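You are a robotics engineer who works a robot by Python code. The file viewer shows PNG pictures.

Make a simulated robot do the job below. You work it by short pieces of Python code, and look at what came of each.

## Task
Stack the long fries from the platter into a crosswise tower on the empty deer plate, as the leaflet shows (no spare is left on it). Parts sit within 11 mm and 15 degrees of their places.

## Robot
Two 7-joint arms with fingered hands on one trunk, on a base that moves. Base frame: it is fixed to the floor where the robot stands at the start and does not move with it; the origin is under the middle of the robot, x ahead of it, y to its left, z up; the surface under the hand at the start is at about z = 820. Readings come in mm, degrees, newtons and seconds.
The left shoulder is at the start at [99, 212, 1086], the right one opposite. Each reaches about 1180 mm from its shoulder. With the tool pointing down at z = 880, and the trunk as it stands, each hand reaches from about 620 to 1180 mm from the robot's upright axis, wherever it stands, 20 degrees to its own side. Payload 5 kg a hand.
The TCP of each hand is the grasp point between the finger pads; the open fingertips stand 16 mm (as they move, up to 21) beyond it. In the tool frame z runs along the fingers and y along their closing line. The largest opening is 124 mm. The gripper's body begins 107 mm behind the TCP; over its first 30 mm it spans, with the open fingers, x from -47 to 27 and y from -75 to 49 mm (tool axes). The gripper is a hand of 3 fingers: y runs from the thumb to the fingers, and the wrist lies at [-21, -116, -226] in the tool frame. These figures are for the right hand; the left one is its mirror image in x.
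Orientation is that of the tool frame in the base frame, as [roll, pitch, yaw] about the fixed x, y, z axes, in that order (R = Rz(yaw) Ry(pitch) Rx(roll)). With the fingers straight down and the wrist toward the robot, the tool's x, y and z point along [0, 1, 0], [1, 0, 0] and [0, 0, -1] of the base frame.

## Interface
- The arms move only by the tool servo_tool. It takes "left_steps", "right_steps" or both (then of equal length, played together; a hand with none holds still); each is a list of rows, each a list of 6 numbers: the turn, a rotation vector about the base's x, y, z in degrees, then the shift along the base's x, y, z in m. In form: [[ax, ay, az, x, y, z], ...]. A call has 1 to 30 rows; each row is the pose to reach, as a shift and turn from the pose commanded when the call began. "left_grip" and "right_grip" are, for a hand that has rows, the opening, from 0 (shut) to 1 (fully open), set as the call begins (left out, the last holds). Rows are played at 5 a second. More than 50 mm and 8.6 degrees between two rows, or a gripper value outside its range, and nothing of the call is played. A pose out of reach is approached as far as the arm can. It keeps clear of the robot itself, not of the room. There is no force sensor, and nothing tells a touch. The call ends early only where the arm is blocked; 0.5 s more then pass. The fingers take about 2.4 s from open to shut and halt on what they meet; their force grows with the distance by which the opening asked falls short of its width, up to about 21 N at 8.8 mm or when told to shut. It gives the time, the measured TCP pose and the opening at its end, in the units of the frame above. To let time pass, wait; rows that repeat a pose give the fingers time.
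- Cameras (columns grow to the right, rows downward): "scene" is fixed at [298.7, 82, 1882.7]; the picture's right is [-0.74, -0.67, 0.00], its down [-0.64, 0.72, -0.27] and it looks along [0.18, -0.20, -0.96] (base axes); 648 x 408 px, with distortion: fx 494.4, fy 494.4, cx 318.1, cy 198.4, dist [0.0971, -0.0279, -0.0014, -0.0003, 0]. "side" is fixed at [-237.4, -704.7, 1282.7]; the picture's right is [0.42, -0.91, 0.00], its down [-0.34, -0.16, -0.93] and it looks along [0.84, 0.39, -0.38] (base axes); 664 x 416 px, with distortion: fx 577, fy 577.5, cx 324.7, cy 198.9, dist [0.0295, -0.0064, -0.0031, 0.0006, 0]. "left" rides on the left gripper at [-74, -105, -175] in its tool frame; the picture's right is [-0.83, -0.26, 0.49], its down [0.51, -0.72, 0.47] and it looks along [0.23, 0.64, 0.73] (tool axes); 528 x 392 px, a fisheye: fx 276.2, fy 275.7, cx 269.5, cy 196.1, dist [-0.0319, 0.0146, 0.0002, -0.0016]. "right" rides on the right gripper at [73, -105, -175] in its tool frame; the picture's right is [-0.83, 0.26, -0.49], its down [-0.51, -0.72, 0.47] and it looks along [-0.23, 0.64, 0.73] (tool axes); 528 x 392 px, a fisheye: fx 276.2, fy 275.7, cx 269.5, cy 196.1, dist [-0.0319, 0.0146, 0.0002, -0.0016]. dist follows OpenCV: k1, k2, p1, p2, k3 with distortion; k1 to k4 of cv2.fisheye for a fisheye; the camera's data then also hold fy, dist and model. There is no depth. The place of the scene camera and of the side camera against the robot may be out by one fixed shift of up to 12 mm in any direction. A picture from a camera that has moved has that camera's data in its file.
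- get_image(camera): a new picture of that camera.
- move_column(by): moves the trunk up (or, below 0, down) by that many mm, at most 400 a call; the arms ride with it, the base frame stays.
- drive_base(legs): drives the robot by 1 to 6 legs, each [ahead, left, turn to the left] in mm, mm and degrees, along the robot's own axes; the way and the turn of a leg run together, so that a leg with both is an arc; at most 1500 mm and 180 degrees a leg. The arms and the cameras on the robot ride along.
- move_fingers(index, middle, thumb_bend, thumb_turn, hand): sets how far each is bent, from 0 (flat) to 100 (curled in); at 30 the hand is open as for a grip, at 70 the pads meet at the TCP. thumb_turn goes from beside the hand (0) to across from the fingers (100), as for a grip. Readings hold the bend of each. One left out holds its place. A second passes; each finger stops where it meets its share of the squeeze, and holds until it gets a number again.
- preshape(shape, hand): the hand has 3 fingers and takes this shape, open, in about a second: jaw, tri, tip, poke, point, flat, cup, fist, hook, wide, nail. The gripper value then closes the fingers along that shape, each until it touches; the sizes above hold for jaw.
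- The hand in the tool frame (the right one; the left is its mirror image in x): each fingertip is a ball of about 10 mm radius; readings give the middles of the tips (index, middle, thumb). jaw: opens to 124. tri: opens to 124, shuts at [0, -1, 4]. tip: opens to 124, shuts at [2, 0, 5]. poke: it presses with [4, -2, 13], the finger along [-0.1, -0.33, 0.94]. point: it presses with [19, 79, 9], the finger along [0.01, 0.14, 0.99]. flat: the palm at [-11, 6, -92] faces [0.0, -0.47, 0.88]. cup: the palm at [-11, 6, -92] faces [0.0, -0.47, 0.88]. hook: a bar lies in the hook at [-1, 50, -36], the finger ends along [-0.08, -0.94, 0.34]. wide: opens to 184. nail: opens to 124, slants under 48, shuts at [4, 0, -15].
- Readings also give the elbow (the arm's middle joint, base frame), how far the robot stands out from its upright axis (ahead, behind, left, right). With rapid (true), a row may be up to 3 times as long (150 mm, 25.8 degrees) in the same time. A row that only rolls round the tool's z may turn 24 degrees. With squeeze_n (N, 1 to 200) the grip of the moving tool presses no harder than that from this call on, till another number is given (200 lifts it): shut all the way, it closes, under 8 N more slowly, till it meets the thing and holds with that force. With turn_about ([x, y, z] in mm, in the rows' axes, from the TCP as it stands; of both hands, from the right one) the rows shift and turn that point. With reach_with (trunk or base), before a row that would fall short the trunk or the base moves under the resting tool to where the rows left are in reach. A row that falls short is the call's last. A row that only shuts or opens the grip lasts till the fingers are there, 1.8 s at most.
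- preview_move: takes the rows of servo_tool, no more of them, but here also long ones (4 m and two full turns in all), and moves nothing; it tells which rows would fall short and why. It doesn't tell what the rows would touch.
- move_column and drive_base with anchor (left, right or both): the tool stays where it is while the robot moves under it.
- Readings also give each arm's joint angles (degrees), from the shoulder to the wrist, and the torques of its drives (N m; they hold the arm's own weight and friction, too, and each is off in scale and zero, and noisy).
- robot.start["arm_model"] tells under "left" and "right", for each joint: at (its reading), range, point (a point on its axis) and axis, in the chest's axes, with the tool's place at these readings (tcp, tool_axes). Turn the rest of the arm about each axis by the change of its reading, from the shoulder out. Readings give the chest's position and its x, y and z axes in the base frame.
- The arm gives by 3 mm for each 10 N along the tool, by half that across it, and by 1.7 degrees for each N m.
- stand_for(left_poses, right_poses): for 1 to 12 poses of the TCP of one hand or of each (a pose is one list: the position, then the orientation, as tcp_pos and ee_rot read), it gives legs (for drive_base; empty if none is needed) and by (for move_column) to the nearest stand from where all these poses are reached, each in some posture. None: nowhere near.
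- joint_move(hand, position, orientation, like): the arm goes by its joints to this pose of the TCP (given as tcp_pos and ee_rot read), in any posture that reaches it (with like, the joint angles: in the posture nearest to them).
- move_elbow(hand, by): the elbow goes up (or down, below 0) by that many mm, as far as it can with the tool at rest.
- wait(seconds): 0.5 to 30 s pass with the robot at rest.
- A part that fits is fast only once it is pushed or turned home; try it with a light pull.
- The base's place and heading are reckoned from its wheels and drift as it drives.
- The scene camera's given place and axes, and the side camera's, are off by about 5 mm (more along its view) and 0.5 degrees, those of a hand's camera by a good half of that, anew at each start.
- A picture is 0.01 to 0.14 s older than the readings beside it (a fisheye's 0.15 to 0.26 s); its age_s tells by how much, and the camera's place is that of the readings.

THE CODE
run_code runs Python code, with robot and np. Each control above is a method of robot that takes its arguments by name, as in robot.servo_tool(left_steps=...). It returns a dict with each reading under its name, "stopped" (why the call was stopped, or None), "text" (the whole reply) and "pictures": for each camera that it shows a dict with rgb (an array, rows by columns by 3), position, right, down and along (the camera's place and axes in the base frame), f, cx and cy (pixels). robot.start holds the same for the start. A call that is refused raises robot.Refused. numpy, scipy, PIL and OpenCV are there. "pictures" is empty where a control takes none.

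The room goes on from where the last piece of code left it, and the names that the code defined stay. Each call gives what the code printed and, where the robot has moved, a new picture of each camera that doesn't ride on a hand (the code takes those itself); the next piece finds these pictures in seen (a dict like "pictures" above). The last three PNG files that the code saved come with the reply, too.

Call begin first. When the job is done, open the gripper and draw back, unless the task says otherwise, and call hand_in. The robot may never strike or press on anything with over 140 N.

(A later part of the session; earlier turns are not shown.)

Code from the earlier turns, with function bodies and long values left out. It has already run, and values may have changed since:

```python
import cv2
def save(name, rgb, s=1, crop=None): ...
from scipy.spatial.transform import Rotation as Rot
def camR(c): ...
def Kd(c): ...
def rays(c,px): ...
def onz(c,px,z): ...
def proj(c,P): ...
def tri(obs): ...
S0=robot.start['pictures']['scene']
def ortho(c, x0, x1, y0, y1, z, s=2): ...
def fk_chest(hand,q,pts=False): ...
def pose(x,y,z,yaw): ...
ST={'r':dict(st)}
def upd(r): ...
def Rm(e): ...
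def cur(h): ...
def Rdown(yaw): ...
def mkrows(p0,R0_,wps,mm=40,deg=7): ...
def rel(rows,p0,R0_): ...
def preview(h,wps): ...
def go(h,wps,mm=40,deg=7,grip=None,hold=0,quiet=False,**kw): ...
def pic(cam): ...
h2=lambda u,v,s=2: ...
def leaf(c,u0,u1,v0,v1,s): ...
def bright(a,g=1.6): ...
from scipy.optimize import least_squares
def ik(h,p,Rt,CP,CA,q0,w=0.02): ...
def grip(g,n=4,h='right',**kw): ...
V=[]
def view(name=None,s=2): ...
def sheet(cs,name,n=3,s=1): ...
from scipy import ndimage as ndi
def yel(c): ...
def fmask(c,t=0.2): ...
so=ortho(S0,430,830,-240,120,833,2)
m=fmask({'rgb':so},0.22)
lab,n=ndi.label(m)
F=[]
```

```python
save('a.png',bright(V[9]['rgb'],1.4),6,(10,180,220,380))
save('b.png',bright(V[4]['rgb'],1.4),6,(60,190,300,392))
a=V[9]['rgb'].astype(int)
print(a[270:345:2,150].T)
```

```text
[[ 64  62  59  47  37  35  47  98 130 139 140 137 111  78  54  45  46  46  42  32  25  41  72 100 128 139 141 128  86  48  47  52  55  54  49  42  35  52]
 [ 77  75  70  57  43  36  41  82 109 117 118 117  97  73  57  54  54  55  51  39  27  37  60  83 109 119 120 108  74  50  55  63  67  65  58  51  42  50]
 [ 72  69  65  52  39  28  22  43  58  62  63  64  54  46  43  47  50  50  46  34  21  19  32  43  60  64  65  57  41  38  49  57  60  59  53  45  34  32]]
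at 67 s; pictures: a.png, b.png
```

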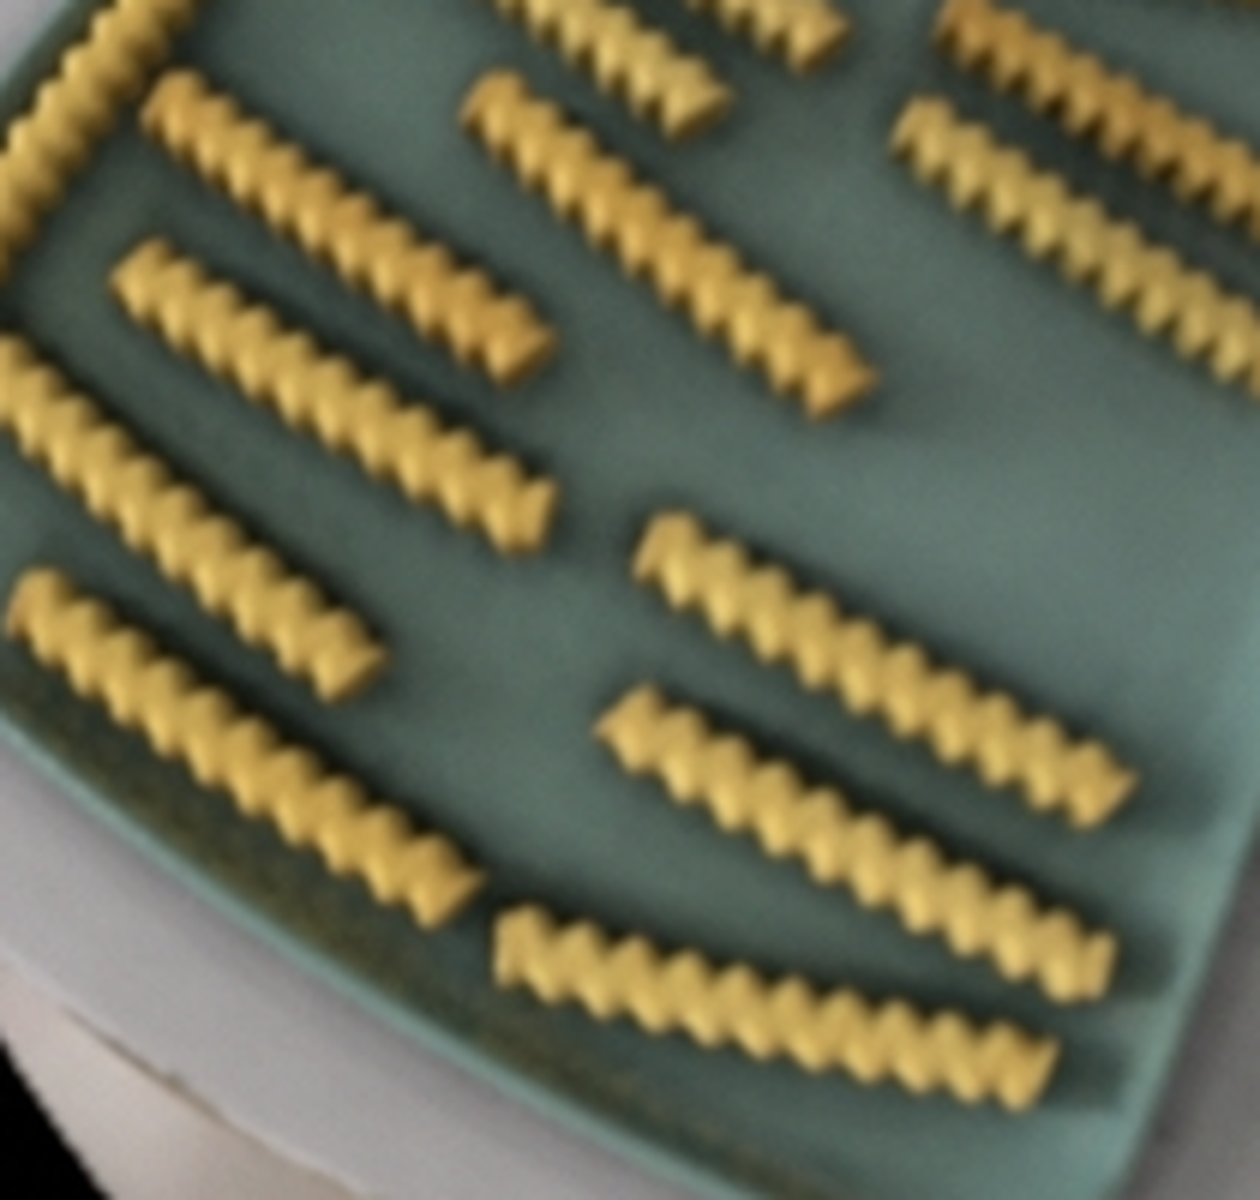

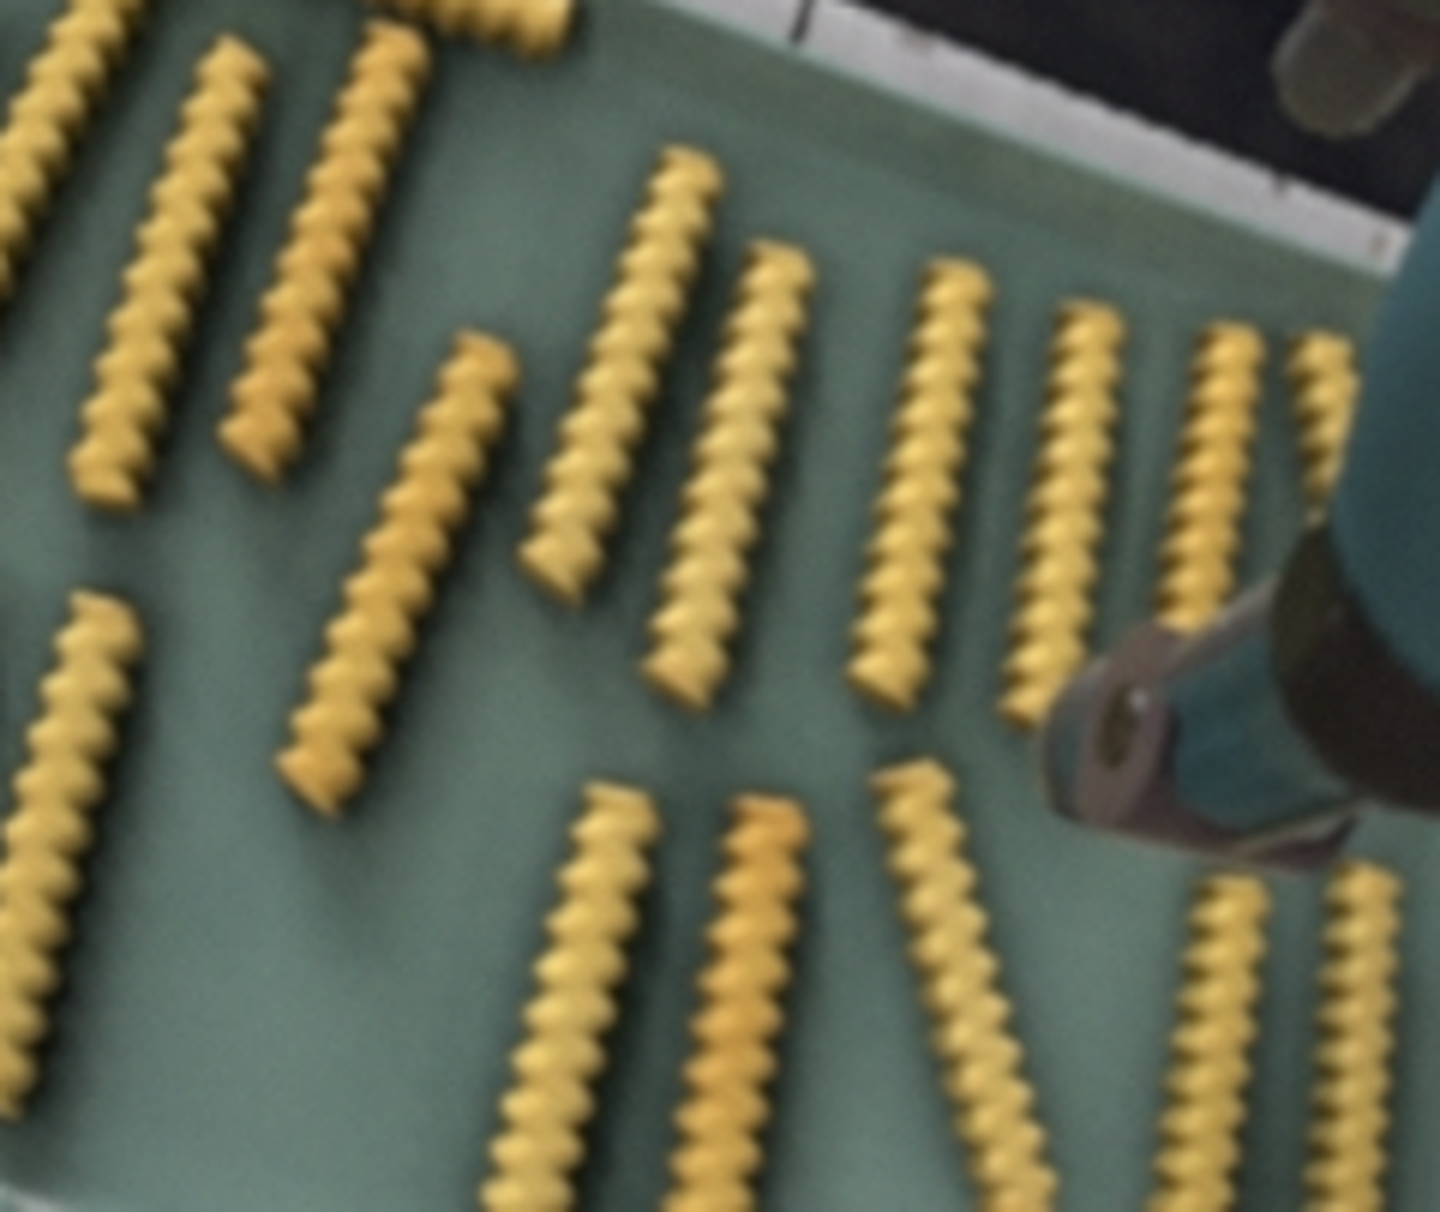

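```python
def fmask(c,t=22):
    a=cv2.GaussianBlur(np.asarray(c['rgb']).astype(np.float32),(0,0),0.5);return ((a[...,0]-a[...,2])>t)&(a[...,0]>a[...,1])
ends=[(250,130,408,135),(248,168,395,218),(238,222,388,268),(224,272,373,318),(221,335,369,381),(189,366,333,417),(255,434,397,497),(152,467,300,507),(161,521,312,556),(124,562,269,612),(157,622,305,666),
(449,157,600,198),(443,208,591,260),(391,315,547,300),(398,360,546,404),(392,404,537,459),(339,556,487,603),(337,606,485,657),(313,677,466,686),(142,405,102,556),(629,204,586,357)]
F=[]
for u0,v0,u1,v1 in ends:
    a=np.array([830-v0/2,120-u0/2]);b=np.array([830-v1/2,120-u1/2]);d=a-b
    F.append([*(a+b)/2,np.degrees(np.arctan2(d[1],d[0])),74])
F=np.array(F);Fscene=F.copy()
MNT=np.zeros(6)
def cc(c,m=None):
    m=MNT if m is None else m
    Rt=c['tcp'][1];d=dict(c);d['position']=np.array(c['position'])+Rt@m[3:6]
    dR=Rot.from_rotvec(Rt@np.radians(m[:3])).as_matrix()
    for k in ('right','down','along'): d[k]=dR@np.array(c[k])
    return d
def boxpts(f,zc,W=11,H=10):
    t=np.radians(f[2]);u=np.array([np.cos(t),np.sin(t),0]);v=np.array([-u[1],u[0],0])
    return np.array([[f[0],f[1],zc]+u*a*f[3]/2+v*b*W/2+np.array([0,0,c_*H/2]) for a in (-1,1) for b,c_ in ((-1,-.6),(-1,.6),(-.6,1),(.6,1),(1,.6),(1,-.6),(.6,-1),(-.6,-1))])
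def polymom(uv):
    h=cv2.convexHull(uv.astype(np.float32),returnPoints=False).ravel();p=uv[h];x,y=(p-p.mean(0)).T;x1,y1=np.roll(x,-1),np.roll(y,-1);cr=x*y1-x1*y;A=cr.sum()/2
    cx,cy=((x+x1)*cr).sum()/6/A,((y+y1)*cr).sum()/6/A
    xx=((x*x+x*x1+x1*x1)*cr).sum()/12/A-cx*cx;yy=((y*y+y*y1+y1*y1)*cr).sum()/12/A-cy*cy;xy=((x*y1+2*x*y+2*x1*y1+x1*y)*cr).sum()/24/A-cx*cy
    return np.array([cx,cy])+p.mean(0),np.array([[xx,xy],[xy,yy]])
def desc(mu,C,ref=None):
    w,v=np.linalg.eigh(C);d=v[:,1]
    if ref is not None and d@ref<0:d=-d
    l=np.sqrt(3*w[1]);return mu+d*l,mu-d*l,np.sqrt(12*max(w[0],0)),d
def blobs(c):
    lab,n=ndi.label(fmask(c));out=[]
    for i,sl in enumerate(ndi.find_objects(lab)):
        yy,xx=np.nonzero(lab[sl]==i+1)
        if len(yy)<120: continue
        P=np.c_[xx+sl[1].start,yy+sl[0].start].astype(float)
        if P[:,0].min()<2 or P[:,1].min()<2 or P[:,0].max()>525 or P[:,1].max()>389: continue
        out.append((P.mean(0),np.cov(P.T),P))
    return out
# hand mask (right camera, pinch about 85 open), in picture pixels
HM=np.zeros((392,528),np.uint8);cv2.fillPoly(HM,[(np.array([(536,405),(560,350),(630,255),(680,215),(760,220),(1056,330),(1056,784),(930,700),(770,540),(650,665),(540,685),(460,660),(455,600),(535,555),(570,440)])/2).astype(np.int32)],1)
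def match(c,F,zc,tol=14):
    out=[];B=c.setdefault('B',None) or blobs(c);c['B']=B;d=cc(c)
    for i,f in enumerate(F):
        uv=proj(d,boxpts(f,zc));a,b,w,dd=desc(*polymom(uv))
        for mu,C,P in B:
            a2,b2,w2,_=desc(mu,C,dd)
            if max(np.linalg.norm(a-a2),np.linalg.norm(b-b2))<tol and np.linalg.norm((a-b)-(a2-b2))<7 and abs(w-w2)<3.5 and not HM[P[:,1].astype(int),P[:,0].astype(int)].any(): out.append((i,a2,b2,w2,dd))
    return out
def joint(F,zc,tol):
    global MNT
    obs=[(k,o) for k,c in enumerate(V[:11]) for o in match(c,F,zc,tol)]
    def res(x):
        m=x[:6];zc,W,H=x[6:9];Fx=x[9:].reshape(-1,4);cs=[cc(c,m) for c in V[:11]];r=[]
        for k,(i,a2,b2,w2,dd) in obs:
            a,b,w,_=desc(*polymom(proj(cs[k],boxpts(Fx[i],zc,W,H))),dd);r+= [*(a-a2),*(b-b2),w-w2]
        return np.r_[r,m[:3]/0.5,m[3:]/3*[1,1,10],((Fx-F)*0.02).ravel()]
    from scipy.sparse import lil_matrix
    x0=np.r_[MNT,zc,11,10,F.ravel()];n=len(res(x0));Sp=lil_matrix((n,len(x0)));Sp[:,:9]=1
    for j,(k,o) in enumerate(obs): Sp[5*j:5*j+5,9+4*o[0]:13+4*o[0]]=1
    for j in range(F.size): Sp[5*len(obs)+6+j,9+j]=1
    s=least_squares(res,x0,jac_sparsity=Sp,loss='soft_l1',x_scale='jac',max_nfev=30,diff_step=None)
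    MNT=s.x[:6];rr=s.fun[:5*len(obs)].reshape(-1,5)
    print(len(obs),'rms',rr.std(0).round(2).tolist(),'mount',MNT.round(2).tolist(),'z W H',s.x[6:9])
    for k in range(11):
        ii=[j for j,o in enumerate(obs) if o[0]==k]
        if ii: print(k,len(ii),rr[ii].mean(0))
    return s.x[9:].reshape(-1,4),s.x[6],np.bincount([o[1][0] for o in obs],minlength=len(F))
F,ZC,cnt=joint(F,830,14);F,ZC,cnt=joint(F,ZC,8)
print(np.c_[np.arange(21),F,cnt,F[:,:2]-Fscene[:,:2]])
```

```text
25 rms [1.01, 2.57, 0.73, 3.32, 0.37] mount [-0.11, -0.29, -0.09, -0.68, -2.19, -0.0] z W H [831.3  11.9   7.6]
0 3 [ 0.2  0.1  0.1  0.2 -0.4]
1 3 [-0.4 -0.2 -0.4 -0.3 -0.1]
2 1 [ 0.7  0.2  0.4  0.3 -0.1]
3 4 [-0.1 -0.2  0.2 -0.3  0.1]
4 1 [-0.8 -0.3 -0.8  0.   0.3]
6 3 [0.7 0.1 0.7 0.4 0.2]
8 2 [-0.3  0.1 -0.6 -0.1  0.4]
9 5 [ 0.7 -2.4  0.3 -3.2 -0.2]
10 3 [-0.2  0.  -0.   0.2 -0.1]
45 rms [0.58, 0.44, 0.59, 0.47, 0.33] mount [-0.16, -0.29, 0.02, -0.63, -2.42, -0.0] z W H [831.2  11.8   7.2]
0 3 [ 0.5  0.4  0.4  0.5 -0.5]
1 5 [-0.6 -0.  -0.4 -0.2 -0. ]
2 2 [ 0.8  0.4  0.7  0.4 -0. ]
3 6 [-0.1 -0.1  0.3 -0.3  0. ]
4 3 [-0.8 -0.5 -0.8 -0.2  0.2]
5 1 [0.1 0.3 0.1 1.  0.1]
6 5 [ 0.7 -0.3  0.7  0.1  0.1]
7 5 [0.3 0.6 0.4 0.7 0.3]
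8 4 [-0.5 -0.3 -0.7 -0.6 -0.1]
9 7 [-0.3  0.  -0.4 -0.  -0.1]
10 4 [ 0.  -0.2  0.2 -0.2 -0.4]
[[   0.   763.8  -44.5   88.2   74.     0.     0.     0. ]
 [   1.   733.5  -40.8   71.2   74.     0.     0.     0. ]
 [   2.   716.4  -25.9   69.5   74.9    3.     8.9   10.6]
 [   3.   690.5  -22.9   72.5   74.4    7.     8.     6.3]
 [   4.   651.   -27.5   72.7   74.     0.     0.     0. ]
 [   5.   634.   -13.7   71.5   74.5    6.    -0.3   -3.2]
 [   6.   597.2  -43.    66.1   74.     0.     0.     0. ]
 [   7.   586.5    7.    74.9   74.     0.     0.     0. ]
 [   8.   560.8    1.8   76.9   74.     0.     0.     0. ]
 [   9.   544.1   14.9   75.8   75.3    9.     7.6   -6.9]
 [  10.   508.     4.5   73.4   74.     0.     0.     0. ]
 [  11.   724.6 -127.3   73.2   74.7    3.   -16.7   14.9]
 [  12.   724.6 -127.3   73.2   74.7    3.    11.6   11.2]
 [  13.   676.2 -114.5   95.5   74.     0.     0.     0. ]
 [  14.   639.  -116.    73.4   74.     0.     0.     0. ]
 [  15.   622.6 -101.6   71.7   74.4    7.     8.3   10.7]
 [  16.   540.2  -86.5   72.4   74.     0.     0.     0. ]
 [  17.   523.9  -72.6   70.8   74.9    7.     9.7   12.9]
 [  18.   489.2  -74.8   86.6   74.     0.     0.     0. ]
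 [  19.   589.8   59.   -14.8   74.     0.     0.     0. ]
 [  20.   689.8 -183.8  -15.7   74.     0.     0.     0. ]]
at 67 s; pictures: none, as the robot has not moved
```

```python
F=Fscene.copy();F[:,:2]+=[8.5,11];MNT=np.zeros(6)
F,ZC,cnt=joint(F,831,8);F,ZC,cnt=joint(F,ZC,6)
print(np.c_[np.arange(21),F,cnt,F[:,:2]-Fscene[:,:2]])
def overlay(c,F,zc,name,s=3,crop=(0,60,330,392)):
    im=cv2.resize(bright(c['rgb'],1.3),None,fx=s,fy=s,interpolation=cv2.INTER_CUBIC);d=cc(c)
    for i,f in enumerate(F):
        uv=(proj(d,boxpts(f,zc if np.isscalar(zc) else zc[i]))+.5)*s-.5
        cv2.polylines(im,[cv2.convexHull(uv.astype(np.int32))],True,(255,0,0),1);cv2.putText(im,str(i),tuple(map(int,uv.mean(0))),0,0.6,(0,0,255),2)
    save(name,im,1,tuple(int(a*s) for a in crop))
overlay(V[3],F,ZC,'a.png');overlay(V[9],F,ZC,'b.png')
```

```text
32 rms [0.55, 0.47, 0.57, 0.42, 0.32] mount [-0.12, -0.22, -0.02, -1.22, -2.11, -0.0] z W H [831.3  11.7   7.2]
0 2 [ 0.7  0.5  0.5  0.5 -0.5]
1 4 [-0.6  0.2 -0.4 -0.2  0. ]
2 1 [0.7 0.5 0.8 0.5 0.2]
3 5 [-0.1  0.   0.3 -0.3 -0.1]
4 2 [-0.8 -0.8 -1.  -0.1  0.4]
6 4 [ 0.4 -0.4  0.6  0.1  0.2]
7 4 [0.2 0.6 0.3 0.7 0.2]
8 2 [-0.6 -0.4 -0.8 -0.6 -0.3]
9 5 [-0.3 -0.1 -0.4 -0.1 -0.1]
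10 3 [ 0.1 -0.2  0.2 -0.2 -0.4]
34 rms [0.54, 0.47, 0.57, 0.45, 0.31] mount [-0.15, -0.22, -0.05, -1.27, -2.25, -0.0] z W H [831.4  11.7   7.2]
0 2 [ 0.7  0.5  0.5  0.6 -0.5]
1 4 [-0.6  0.2 -0.4 -0.1  0. ]
2 1 [0.8 0.6 0.8 0.5 0.2]
3 5 [-0.1 -0.   0.3 -0.3 -0.1]
4 2 [-0.8 -0.8 -1.  -0.1  0.4]
6 4 [ 0.5 -0.4  0.6  0.1  0.2]
7 5 [0.2 0.6 0.3 0.7 0.1]
8 3 [-0.5 -0.4 -0.8 -0.6 -0.1]
9 5 [-0.2 -0.1 -0.3 -0.1 -0.1]
10 3 [ 0.1 -0.2  0.2 -0.3 -0.4]
[[   0.   772.2  -33.5   88.2   74.     0.     8.5   11. ]
 [   1.   742.   -29.8   71.2   74.     0.     8.5   11. ]
 [   2.   716.4  -26.1   69.6   74.8    3.     8.9   10.4]
 [   3.   690.4  -23.1   72.6   74.3    7.     7.9    6.2]
 [   4.   666.   -15.8   72.    74.1    7.    15.    11.7]
 [   5.   642.8    0.5   70.5   74.     0.     8.5   11. ]
 [   6.   605.8  -32.    66.1   74.     0.     8.5   11. ]
 [   7.   595.    18.    74.9   74.     0.     8.5   11. ]
 [   8.   569.2   12.8   76.9   74.     0.     8.5   11. ]
 [   9.   545.    32.8   71.    74.     0.     8.5   11. ]
 [  10.   516.5   15.5   73.4   74.     0.     8.5   11. ]
 [  11.   749.8 -131.2   74.8   74.     0.     8.5   11. ]
 [  12.   724.5 -127.4   73.3   74.7    3.    11.5   11.1]
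 [  13.   684.8 -103.5   95.5   74.     0.     8.5   11. ]
 [  14.   647.5 -105.    73.4   74.     0.     8.5   11. ]
 [  15.   622.7 -101.7   71.8   74.3    7.     8.4   10.5]
 [  16.   548.8  -75.5   72.4   74.     0.     8.5   11. ]
 [  17.   524.1  -72.8   70.8   74.8    7.     9.8   12.7]
 [  18.   497.8  -63.8   86.6   74.     0.     8.5   11. ]
 [  19.   598.2   70.   -14.8   74.     0.     8.5   11. ]
 [  20.   698.2 -172.8  -15.7   74.     0.     8.5   11. ]]
at 67 s; pictures: a.png, b.png
```

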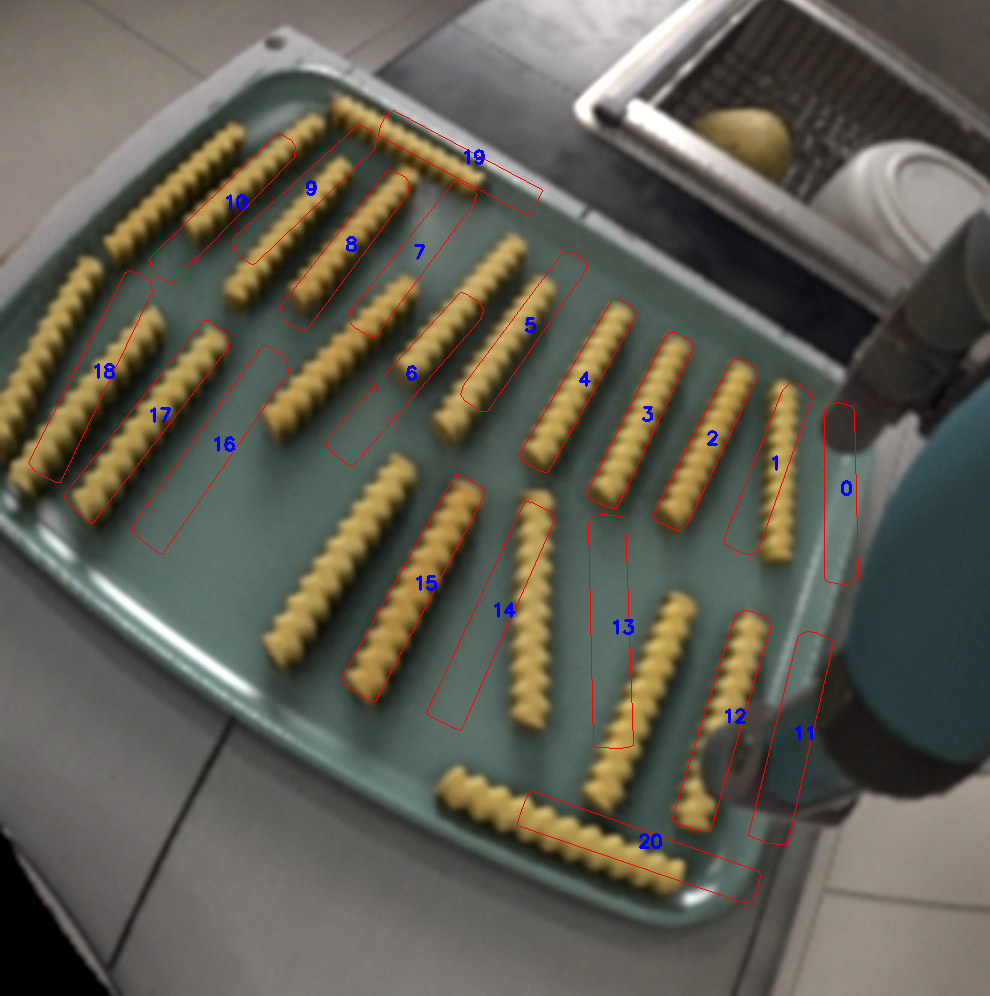

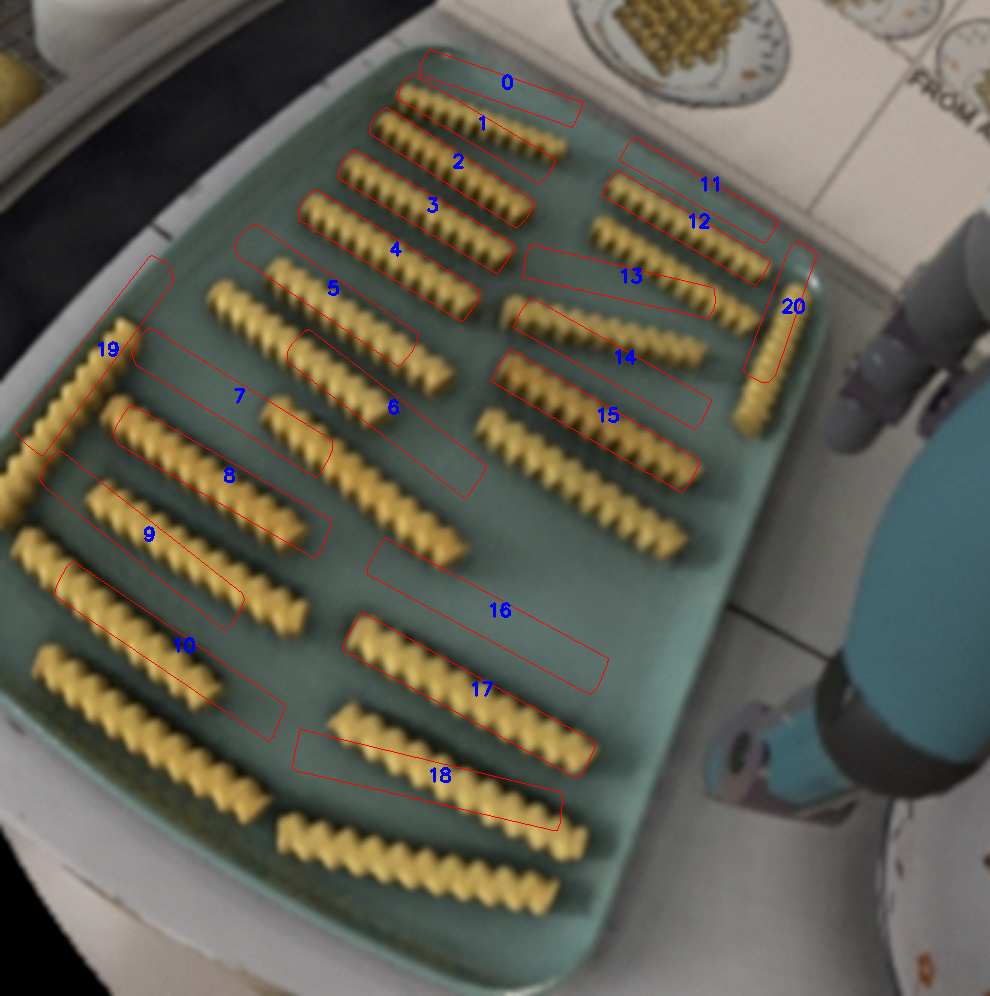

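```python
F=Fscene.copy();F[:,:2]+=[-17,14.5]
F,ZC,cnt=joint(F,831,8);F,ZC,cnt=joint(F,ZC,6)
print(np.c_[np.arange(21),F,cnt,F[:,:2]-Fscene[:,:2]])
overlay(V[3],F,ZC,'a.png');overlay(V[9],F,ZC,'b.png')
def ortho2(c,x0,x1,y0,y1,z,s=3): return ortho(cc(c),x0,x1,y0,y1,z,s)
save('c.png',bright(np.hstack([ortho2(V[i],350,590,-420,-180,828,2.5) for i in (11,12)]),1.3))
```

```text
111 rms [0.6, 0.5, 0.61, 0.51, 0.38] mount [-0.0, -0.36, 0.02, -0.39, -1.78, -0.0] z W H [830.5  11.9   6.5]
0 7 [ 0.5  0.4  0.4  0.4 -0.5]
1 11 [-0.7  0.1 -0.4 -0.2  0.1]
2 4 [ 0.8  0.3  0.7  0.4 -0.1]
3 16 [-0.  -0.1  0.4 -0.3  0.2]
4 10 [-0.7 -0.6 -0.6 -0.2  0.1]
5 8 [ 0.1  0.5 -0.   0.7 -0.2]
6 11 [ 0.7 -0.3  0.8 -0.   0.1]
7 11 [0.4 0.7 0.6 0.7 0.2]
8 11 [-0.5 -0.4 -0.8 -0.6 -0. ]
9 17 [-0.2 -0.  -0.3 -0.1 -0.2]
10 5 [ 0.  -0.2  0.1 -0.2 -0.4]
111 rms [0.6, 0.5, 0.61, 0.51, 0.38] mount [-0.0, -0.36, 0.02, -0.39, -1.78, -0.0] z W H [830.5  11.9   6.5]
0 7 [ 0.5  0.4  0.4  0.4 -0.5]
1 11 [-0.7  0.1 -0.4 -0.2  0.1]
2 4 [ 0.8  0.3  0.7  0.4 -0.1]
3 16 [-0.  -0.1  0.4 -0.3  0.2]
4 10 [-0.7 -0.6 -0.6 -0.2  0.1]
5 8 [ 0.1  0.5 -0.   0.7 -0.2]
6 11 [ 0.7 -0.3  0.8 -0.   0.1]
7 11 [0.4 0.7 0.6 0.7 0.2]
8 11 [-0.5 -0.4 -0.8 -0.6 -0. ]
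9 17 [-0.2 -0.  -0.3 -0.1 -0.2]
10 5 [ 0.  -0.2  0.1 -0.2 -0.4]
[[   0.   746.2  -29.8   86.9   75.6    3.   -17.5   14.7]
 [   1.   716.5  -25.8   69.5   75.2    3.   -17.    15. ]
 [   2.   690.6  -22.9   72.5   74.6    7.   -16.9   13.6]
 [   3.   666.2  -15.6   71.9   74.5    7.   -16.3   13.7]
 [   4.   634.1  -13.7   71.5   74.8    6.   -16.9   13.8]
 [   5.   618.     2.9   68.7   74.9    8.   -16.3   13.4]
 [   6.   581.1  -29.2   65.    74.9    9.   -16.1   13.8]
 [   7.   569.5   20.9   72.8   75.9    2.   -17.    13.9]
 [   8.   544.2   15.    75.8   75.5    9.   -16.6   13.2]
 [   9.   520.4   35.6   69.9   75.4    4.   -16.1   13.9]
 [  10.   492.3   18.3   72.9   74.9    4.   -15.7   13.8]
 [  11.   724.6 -127.4   73.3   74.9    3.   -16.7   14.8]
 [  12.   696.9 -123.7   70.    74.9    3.   -16.1   14.8]
 [  13.   659.3  -99.8   94.    75.3    7.   -16.9   14.7]
 [  14.   622.7 -101.6   71.7   74.7    7.   -16.3   14.4]
 [  15.   598.2  -97.9   68.1   74.9    7.   -16.1   14.3]
 [  16.   524.   -72.7   70.7   75.2    7.   -16.3   13.8]
 [  17.   498.3  -71.7   69.9   75.1    6.   -15.9   13.8]
 [  18.   473.4  -61.4   85.6   76.     2.   -15.8   13.3]
 [  19.   573.9   72.4  -16.6   75.8    2.   -15.9   13.4]
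 [  20.   674.1 -169.5  -17.4   75.2    5.   -15.6   14.3]]
at 67 s; pictures: a.png, b.png, c.png
```

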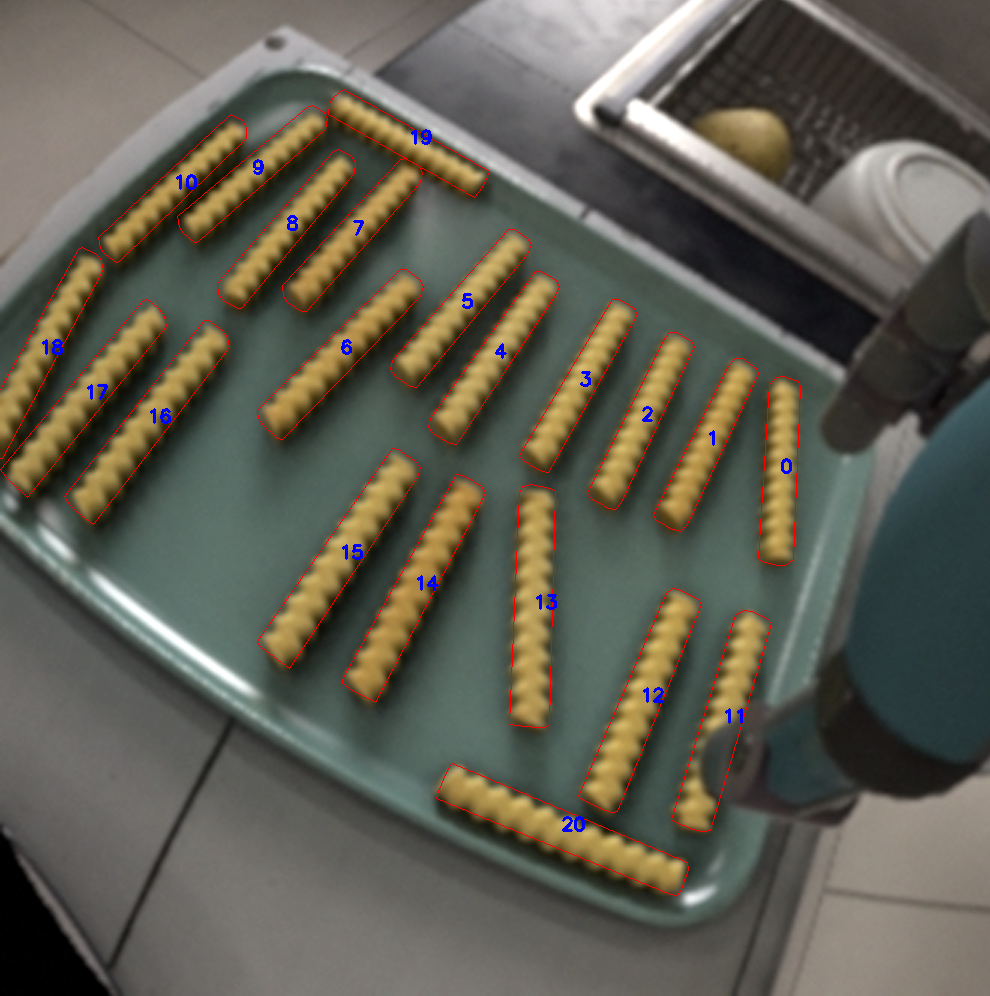

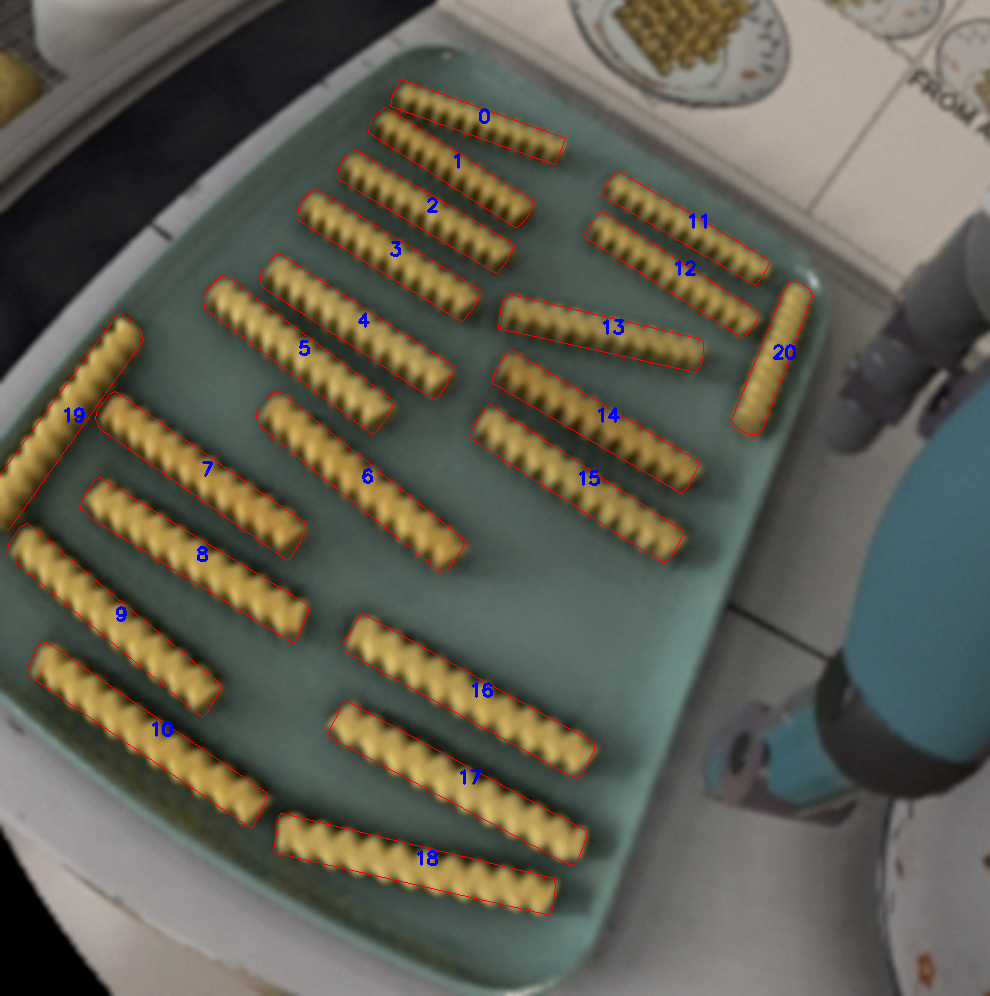

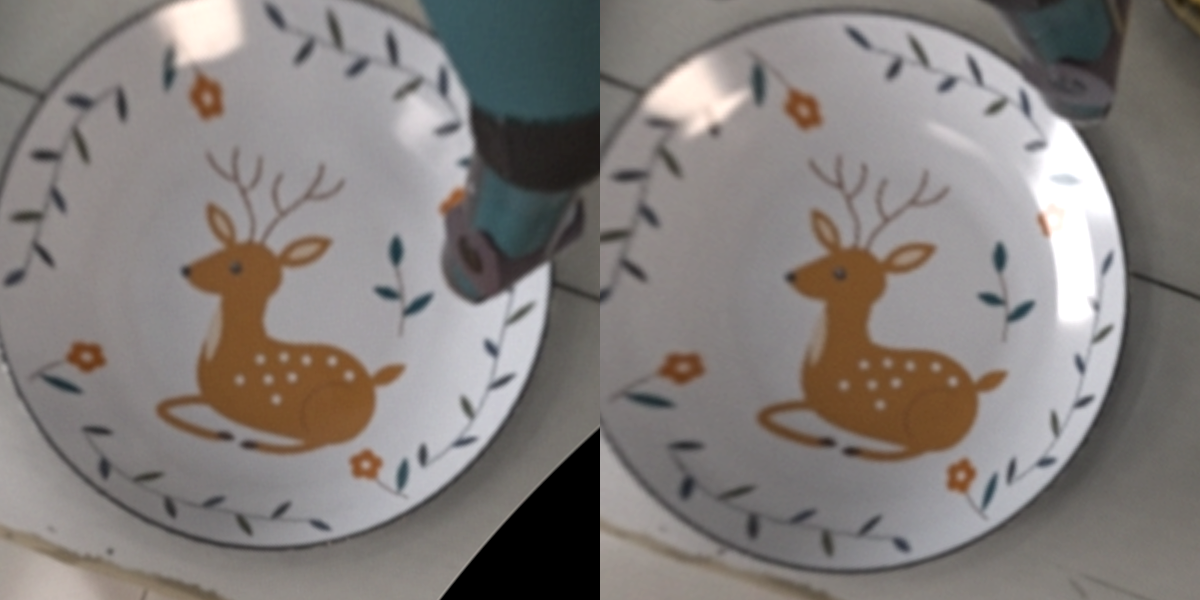

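```python
from scipy.optimize import minimize
PV=[V[i] for i in (10,11,12,13)]
def samp(img,uv): return ndi.map_coordinates(img,[uv[:,1],uv[:,0]],order=1,mode='nearest')
def ok(uv):
    return (uv[:,0]>3)&(uv[:,0]<524)&(uv[:,1]>3)&(uv[:,1]<388)&(samp(HM.astype(float),uv)<0.1)
G=[]
for c in PV:
    g=c['rgb'].astype(float).mean(2);G.append(ndi.gaussian_filter(g,0.8)-ndi.gaussian_filter(g,3))
an=np.radians(np.arange(0,360,1.))
def rimcost(x):
    P=np.c_[x[0]+x[3]*np.cos(an),x[1]+x[3]*np.sin(an),np.full(360,x[2])];s=0
    for c,g in zip(PV,G):
        uv=proj(cc(c),P);k=ok(uv);s+=samp(g,uv)[k].sum()
    return s
best=min(((rimcost([a,b,z,r_]),a,b,z,r_) for a in (466,469,472,475) for b in (-300,-297,-294,-291) for z in (843,847,851,855) for r_ in (99,101,103)))
s=minimize(rimcost,best[1:],method='Nelder-Mead');print(best,s.x,s.fun);PL=s.x
for z in np.arange(820,838,1.):
    O=[ortho2(c,PL[0]-45,PL[0]+25,PL[1]-35,PL[1]+35,z,2)[...,2].astype(float) for c in PV[:3]+[PV[3]]]
    O=[(o-o.mean())/o.std() for o in O];print(z,round(np.mean([(O[i]*O[j]).mean() for i in range(4) for j in range(i)]),4),end='; ')
# flowers
def flower(c,guess):
    uv=proj(cc(c),guess)[0];a=c['rgb'].astype(float);yy,xx=np.mgrid[:392,:528]
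    k=(np.hypot(xx-uv[0],yy-uv[1])<13)&(a[...,0]-a[...,2]>40)
    return (xx[k].mean(),yy[k].mean()) if k.sum()>30 and ok(np.array([uv]))[0] else None
FL=[]
for ang,rr in [(24,76),(-68,76),(111,84),(-157,78)]:
    g=[PL[0]+rr*np.cos(np.radians(ang)),PL[1]+rr*np.sin(np.radians(ang)),838]
    o=[(cc(c),flower(c,g)) for c in PV];o=[a for a in o if a[1]]
    if len(o)>1:
        P,e=tri(o);d=P[:2]-PL[:2];print('\n',P,np.hypot(*d),np.degrees(np.arctan2(d[1],d[0])),e)
lf=np.array([(366,289),(708,352),(289,640),(667,692)])-np.array([501,497]);print(np.degrees(np.arctan2(-lf[:,0],-lf[:,1])),np.hypot(*lf.T)*PL[3]/336)
```

```text
(np.float64(-11630.37631723539), 472, -291, 855, 101) [ 471.8 -291.8  854.4  101.5] -15236.610059246654
820.0 0.8174; 821.0 0.8329; 822.0 0.8489; 823.0 0.8651; 824.0 0.8804; 825.0 0.8935; 826.0 0.9029; 827.0 0.9075; 828.0 0.9071; 829.0 0.9021; 830.0 0.8933; 831.0 0.8815; 832.0 0.8675; 833.0 0.852; 834.0 0.8354; 835.0 0.8178; 836.0 0.7996; 837.0 0.7808; 
 [ 543.9 -265.   836.6] 76.97238228709577 20.37568827073147 [array([-0.2,  0.3]), array([-0.2,  1.1]), array([ 1.1, -0.6])]

 [ 444.3 -218.5  835.8] 78.25500463030173 110.50472450814884 [array([0.4, 0.2]), array([-0.2,  1.3]), array([1.5, 0.2]), array([-0.6, -1.3])]

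 [ 402.6 -326.8  837.6] 77.53517993314061 -153.16744970547046 [array([0.4, 1.1]), array([1. , 0.1]), array([-0.6, -1.1])]
[  33.   -55.   124.  -139.6] [74.9 76.3 77.2 77.4]
at 67 s; pictures: none, as the robot has not moved
```

```python
TA=np.radians(-18.9);tx=np.array([np.cos(TA),np.sin(TA)]);ty=np.array([-tx[1],tx[0]]);T0=np.array([610,-45.])
def orthoT(c,z,s=3,a=165,b=125,o=T0,ax=tx):
    ay=np.array([-ax[1],ax[0]])
    B_,A_=np.meshgrid(np.arange(b,-b,-1/s),np.arange(a,-a,-1/s));P=o+A_.reshape(-1,1)*ax+B_.reshape(-1,1)*ay
    uv=proj(cc(c) if 'tcp' in c else c,np.c_[P,np.full(len(P),z)]).astype(np.float32).reshape(A_.shape+(2,))
    return cv2.remap(np.asarray(c['rgb']).astype(np.uint8),uv[...,0],uv[...,1],cv2.INTER_CUBIC)
save('a.png',bright(np.hstack([orthoT(V[i],836) for i in (3,9)]),1.5))
save('b.png',bright(np.hstack([orthoT(V[i],836) for i in (4,8)]),1.5))
print(np.c_[np.arange(21),(F[:,:2]-T0)@tx,(F[:,:2]-T0)@ty,F[:,2]+18.9])
```

```text
[[   0.   124.    58.5  105.8]
 [   1.    94.6   52.7   88.4]
 [   2.    69.1   47.    91.4]
 [   3.    43.6   46.    90.8]
 [   4.    12.7   37.5   90.4]
 [   5.    -7.9   47.9   87.6]
 [   6.   -32.4    5.6   83.9]
 [   7.   -59.6   49.2   91.7]
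 [   8.   -81.7   35.4   94.7]
 [   9.  -110.9   47.3   88.8]
 [  10.  -131.9   21.7   91.8]
 [  11.   135.1  -40.9   92.2]
 [  12.   107.7  -46.3   88.9]
 [  13.    64.4  -35.8  112.9]
 [  14.    30.3  -49.4   90.6]
 [  15.     5.9  -53.9   87. ]
 [  16.   -72.5  -54.    89.6]
 [  17.   -97.   -61.4   88.8]
 [  18.  -123.9  -59.8  104.5]
 [  19.   -72.2   99.4    2.3]
 [  20.   101.   -97.     1.5]]
at 67 s; pictures: a.png, b.png
```

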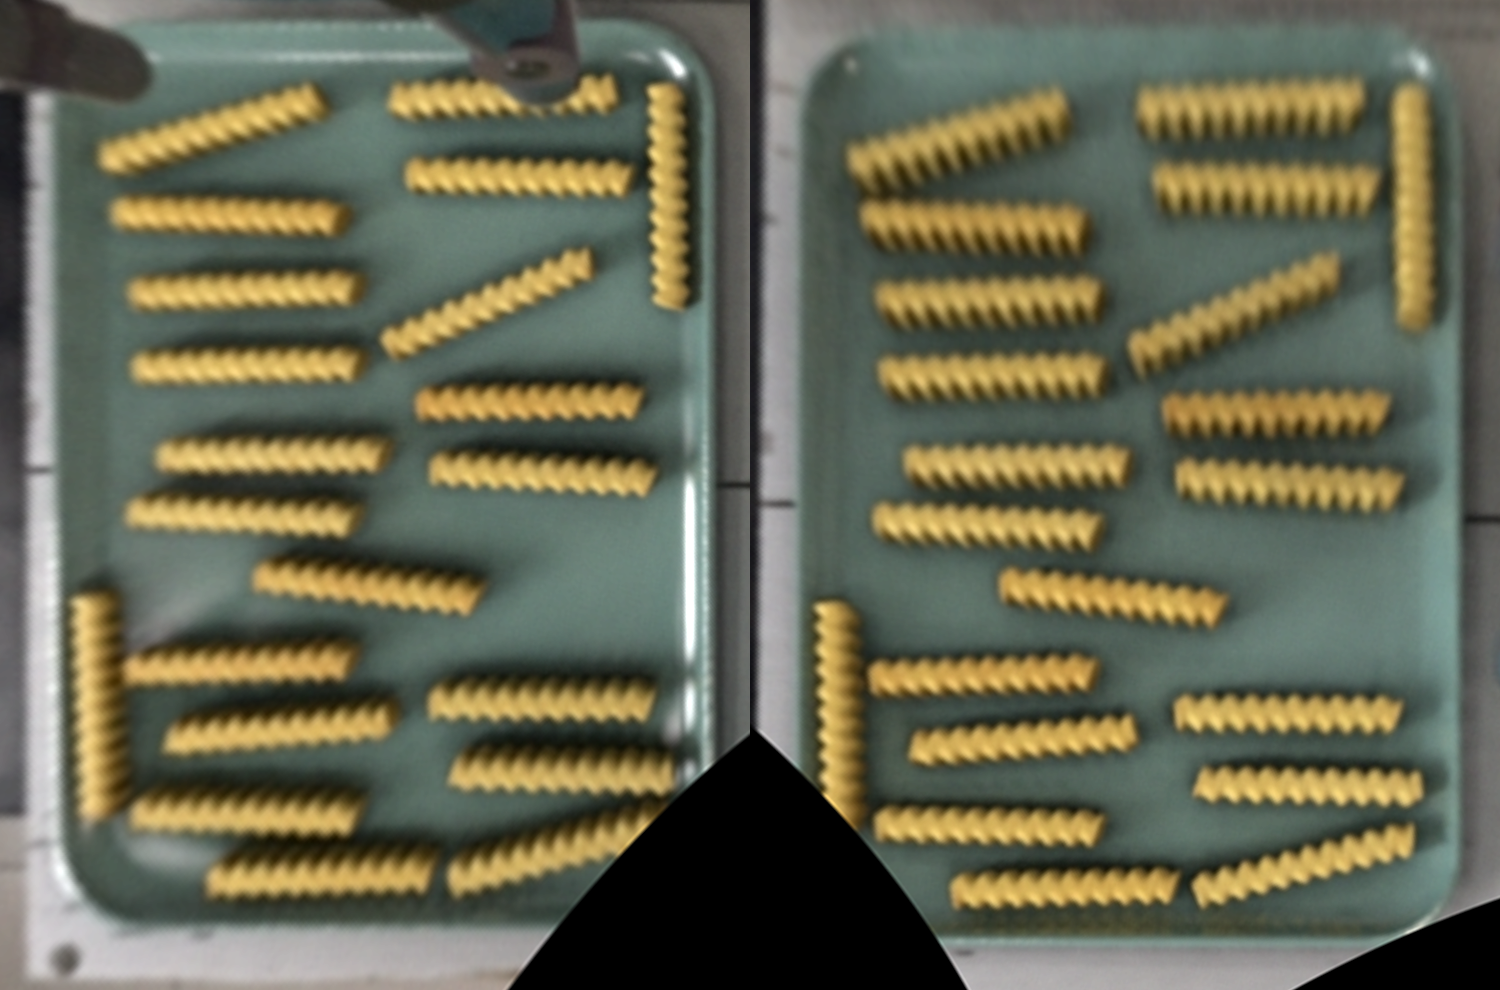

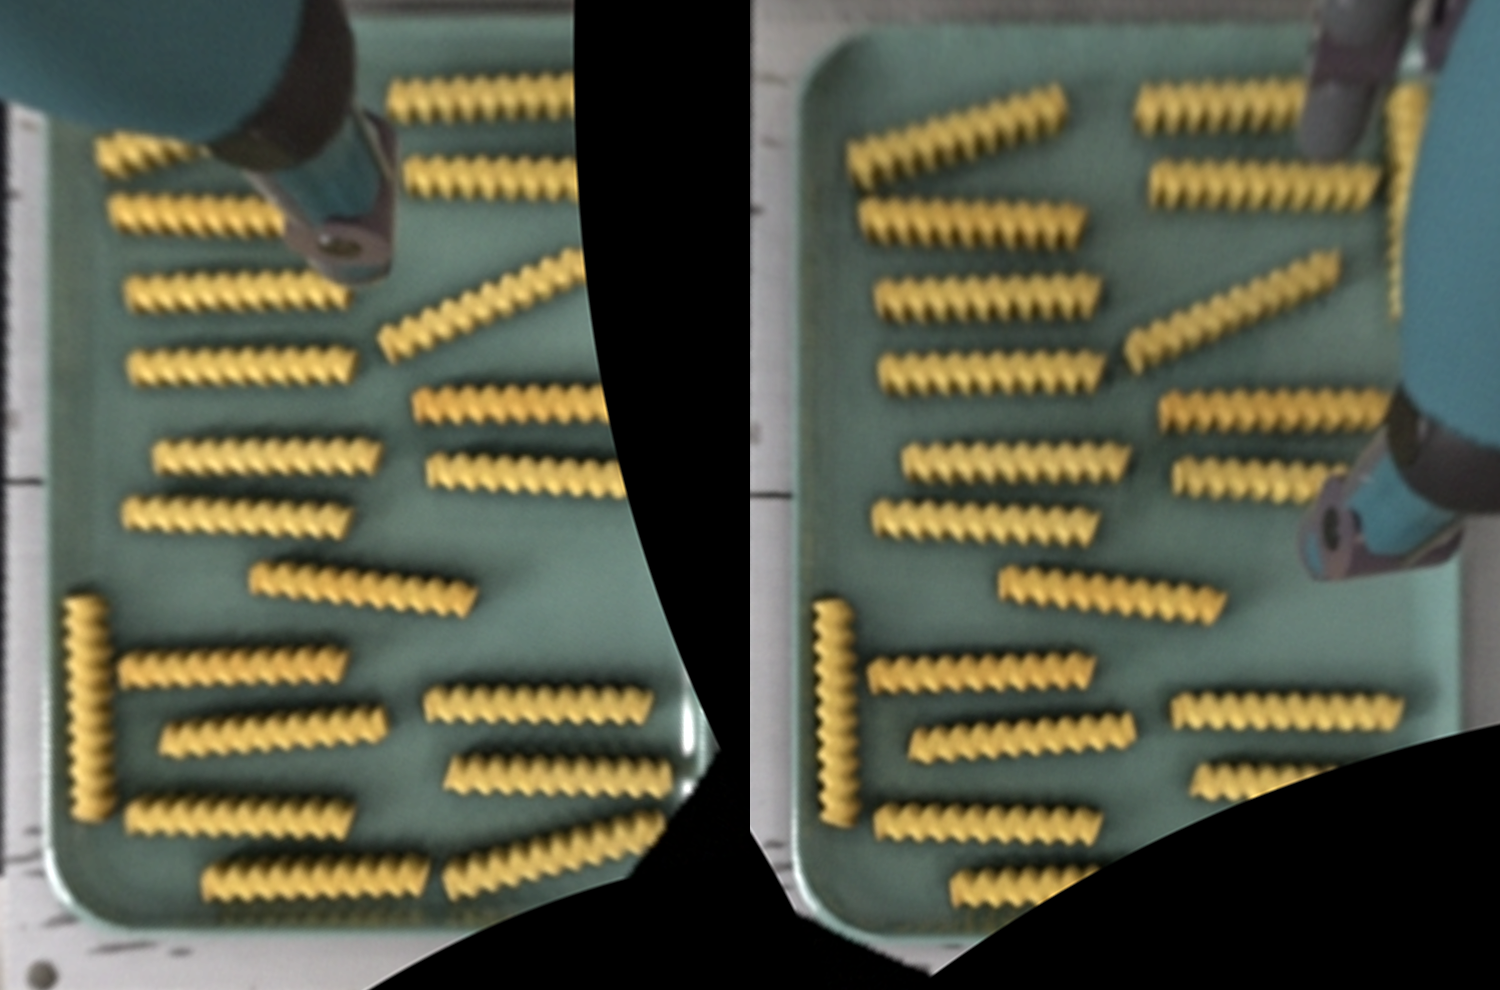

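```python
def T2B(a,b): return T0+np.multiply.outer(a,tx)+np.multiply.outer(b,ty)
def teal(c):
    a=c['rgb'].astype(float);return (a[...,1]-a[...,0])/(a[...,1]+a[...,0]+10)
# rim edge: for each side and view the outer edge as a ray, then triangulate
for side,(sa,sb) in {'left':(0,1),'right':(0,-1),'far':(1,0),'near':(-1,0)}.items():
    rowsA=[];rhs=[];info=[]
    for k,c in enumerate(V[:13]):
        d=cc(c);tl=ndi.gaussian_filter(teal(c),0.6);es=[]
        for t in np.arange(-70,71,10.):
            s_=np.arange(-12,14,0.25)
            if sa==0: a_=np.full(len(s_),t+6);b_=-1.5+sb*(110+s_)
            else: b_=np.full(len(s_),t);a_=6+sa*(152+s_)
            P=np.c_[T2B(a_,b_),np.full(len(s_),835.)];uv=proj(d,P)
            if not ok(uv).all() or (np.hypot(uv[:,0]-269,uv[:,1]-196)>270).any(): continue
            v=samp(tl,uv);lo=v[-12:].mean();j=np.nonzero(v>lo+0.04)[0]
            if len(j) and j[-1]<len(s_)-8: es.append(s_[j[-1]])
        if len(es)>4:
            e=np.median(es);cp=d['position'];co=((cp[:2]-T0)@ty+1.5)*sb if sa==0 else ((cp[:2]-T0)@tx-6)*sa
            E=(110 if sa==0 else 152)+e;sl=(E-co)/(cp[2]-835);info.append((round(sl,2),round(E,1)))
    info.sort();I=np.array(info);print(side,[tuple(map(float,i)) for i in info]);
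    k=I[:,0]>0.05
    if k.sum()>2: pf=np.polyfit(I[k,0],I[k,1],1);print('   z',835+pf[0],'half',pf[1])
def fit1(cs,f,zc,fixz=True,tol=8):
    obs=[(c,o) for c in cs for o in match(c,[f],zc,tol)]
    if not obs: return None
    def res(x):
        r=[]
        for c,(i,a2,b2,w2,dd) in obs:
            a,b,w,_=desc(*polymom(proj(cc(c),boxpts([*x[:3],75],zc if fixz else x[3],11.9,6.5))),dd);r+=[*(a-a2),*(b-b2)]
        return np.r_[r,(x[3]-zc)*0.01]
    s=least_squares(res,np.r_[f[:3],zc],loss='soft_l1');return s.x,len(obs),s.fun.std()
print([(i,round(float(fit1(V[:11],F[i],ZC,False)[0][3]),1)) for i in range(21)])
```

```text
left [(0.39, 112.8), (0.52, 113.8), (0.62, 112.0), (0.66, 111.8), (0.72, 112.5), (0.97, 109.8), (1.16, 109.2), (1.2, 109.5), (1.77, 114.0), (2.03, 109.2)]
   z 833.6364729579412 half 112.82898115022694
right [(-1.13, 117.2), (-0.86, 113.0), (-0.43, 112.5), (-0.43, 114.0), (-0.23, 112.0), (-0.23, 113.0), (-0.04, 111.8), (0.22, 111.5), (0.27, 109.5), (0.31, 111.5)]
   z 833.3606557377051 half 111.27049180327866
far [(0.59, 154.5), (0.74, 153.2), (0.77, 155.2), (0.99, 152.8), (1.05, 154.0), (1.15, 152.8), (1.2, 154.0), (1.22, 154.0)]
   z 833.7349570657899 half 155.03168512784492
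near [(0.03, 153.0), (0.13, 156.5), (0.14, 157.2), (0.21, 156.0), (0.23, 156.0), (0.38, 150.8), (0.51, 153.8), (0.61, 152.0), (0.81, 151.5)]
   z 826.5769095388947 half 157.40471664906718
[(0, 831.4), (1, 830.0), (2, 830.6), (3, 830.8), (4, 831.2), (5, 830.7), (6, 830.2), (7, 834.7), (8, 830.7), (9, 831.1), (10, 829.0), (11, 830.4), (12, 830.6), (13, 830.7), (14, 830.1), (15, 830.5), (16, 830.8), (17, 829.8), (18, 830.6), (19, 832.9), (20, 829.3)]
at 67 s; pictures: none, as the robot has not moved
```

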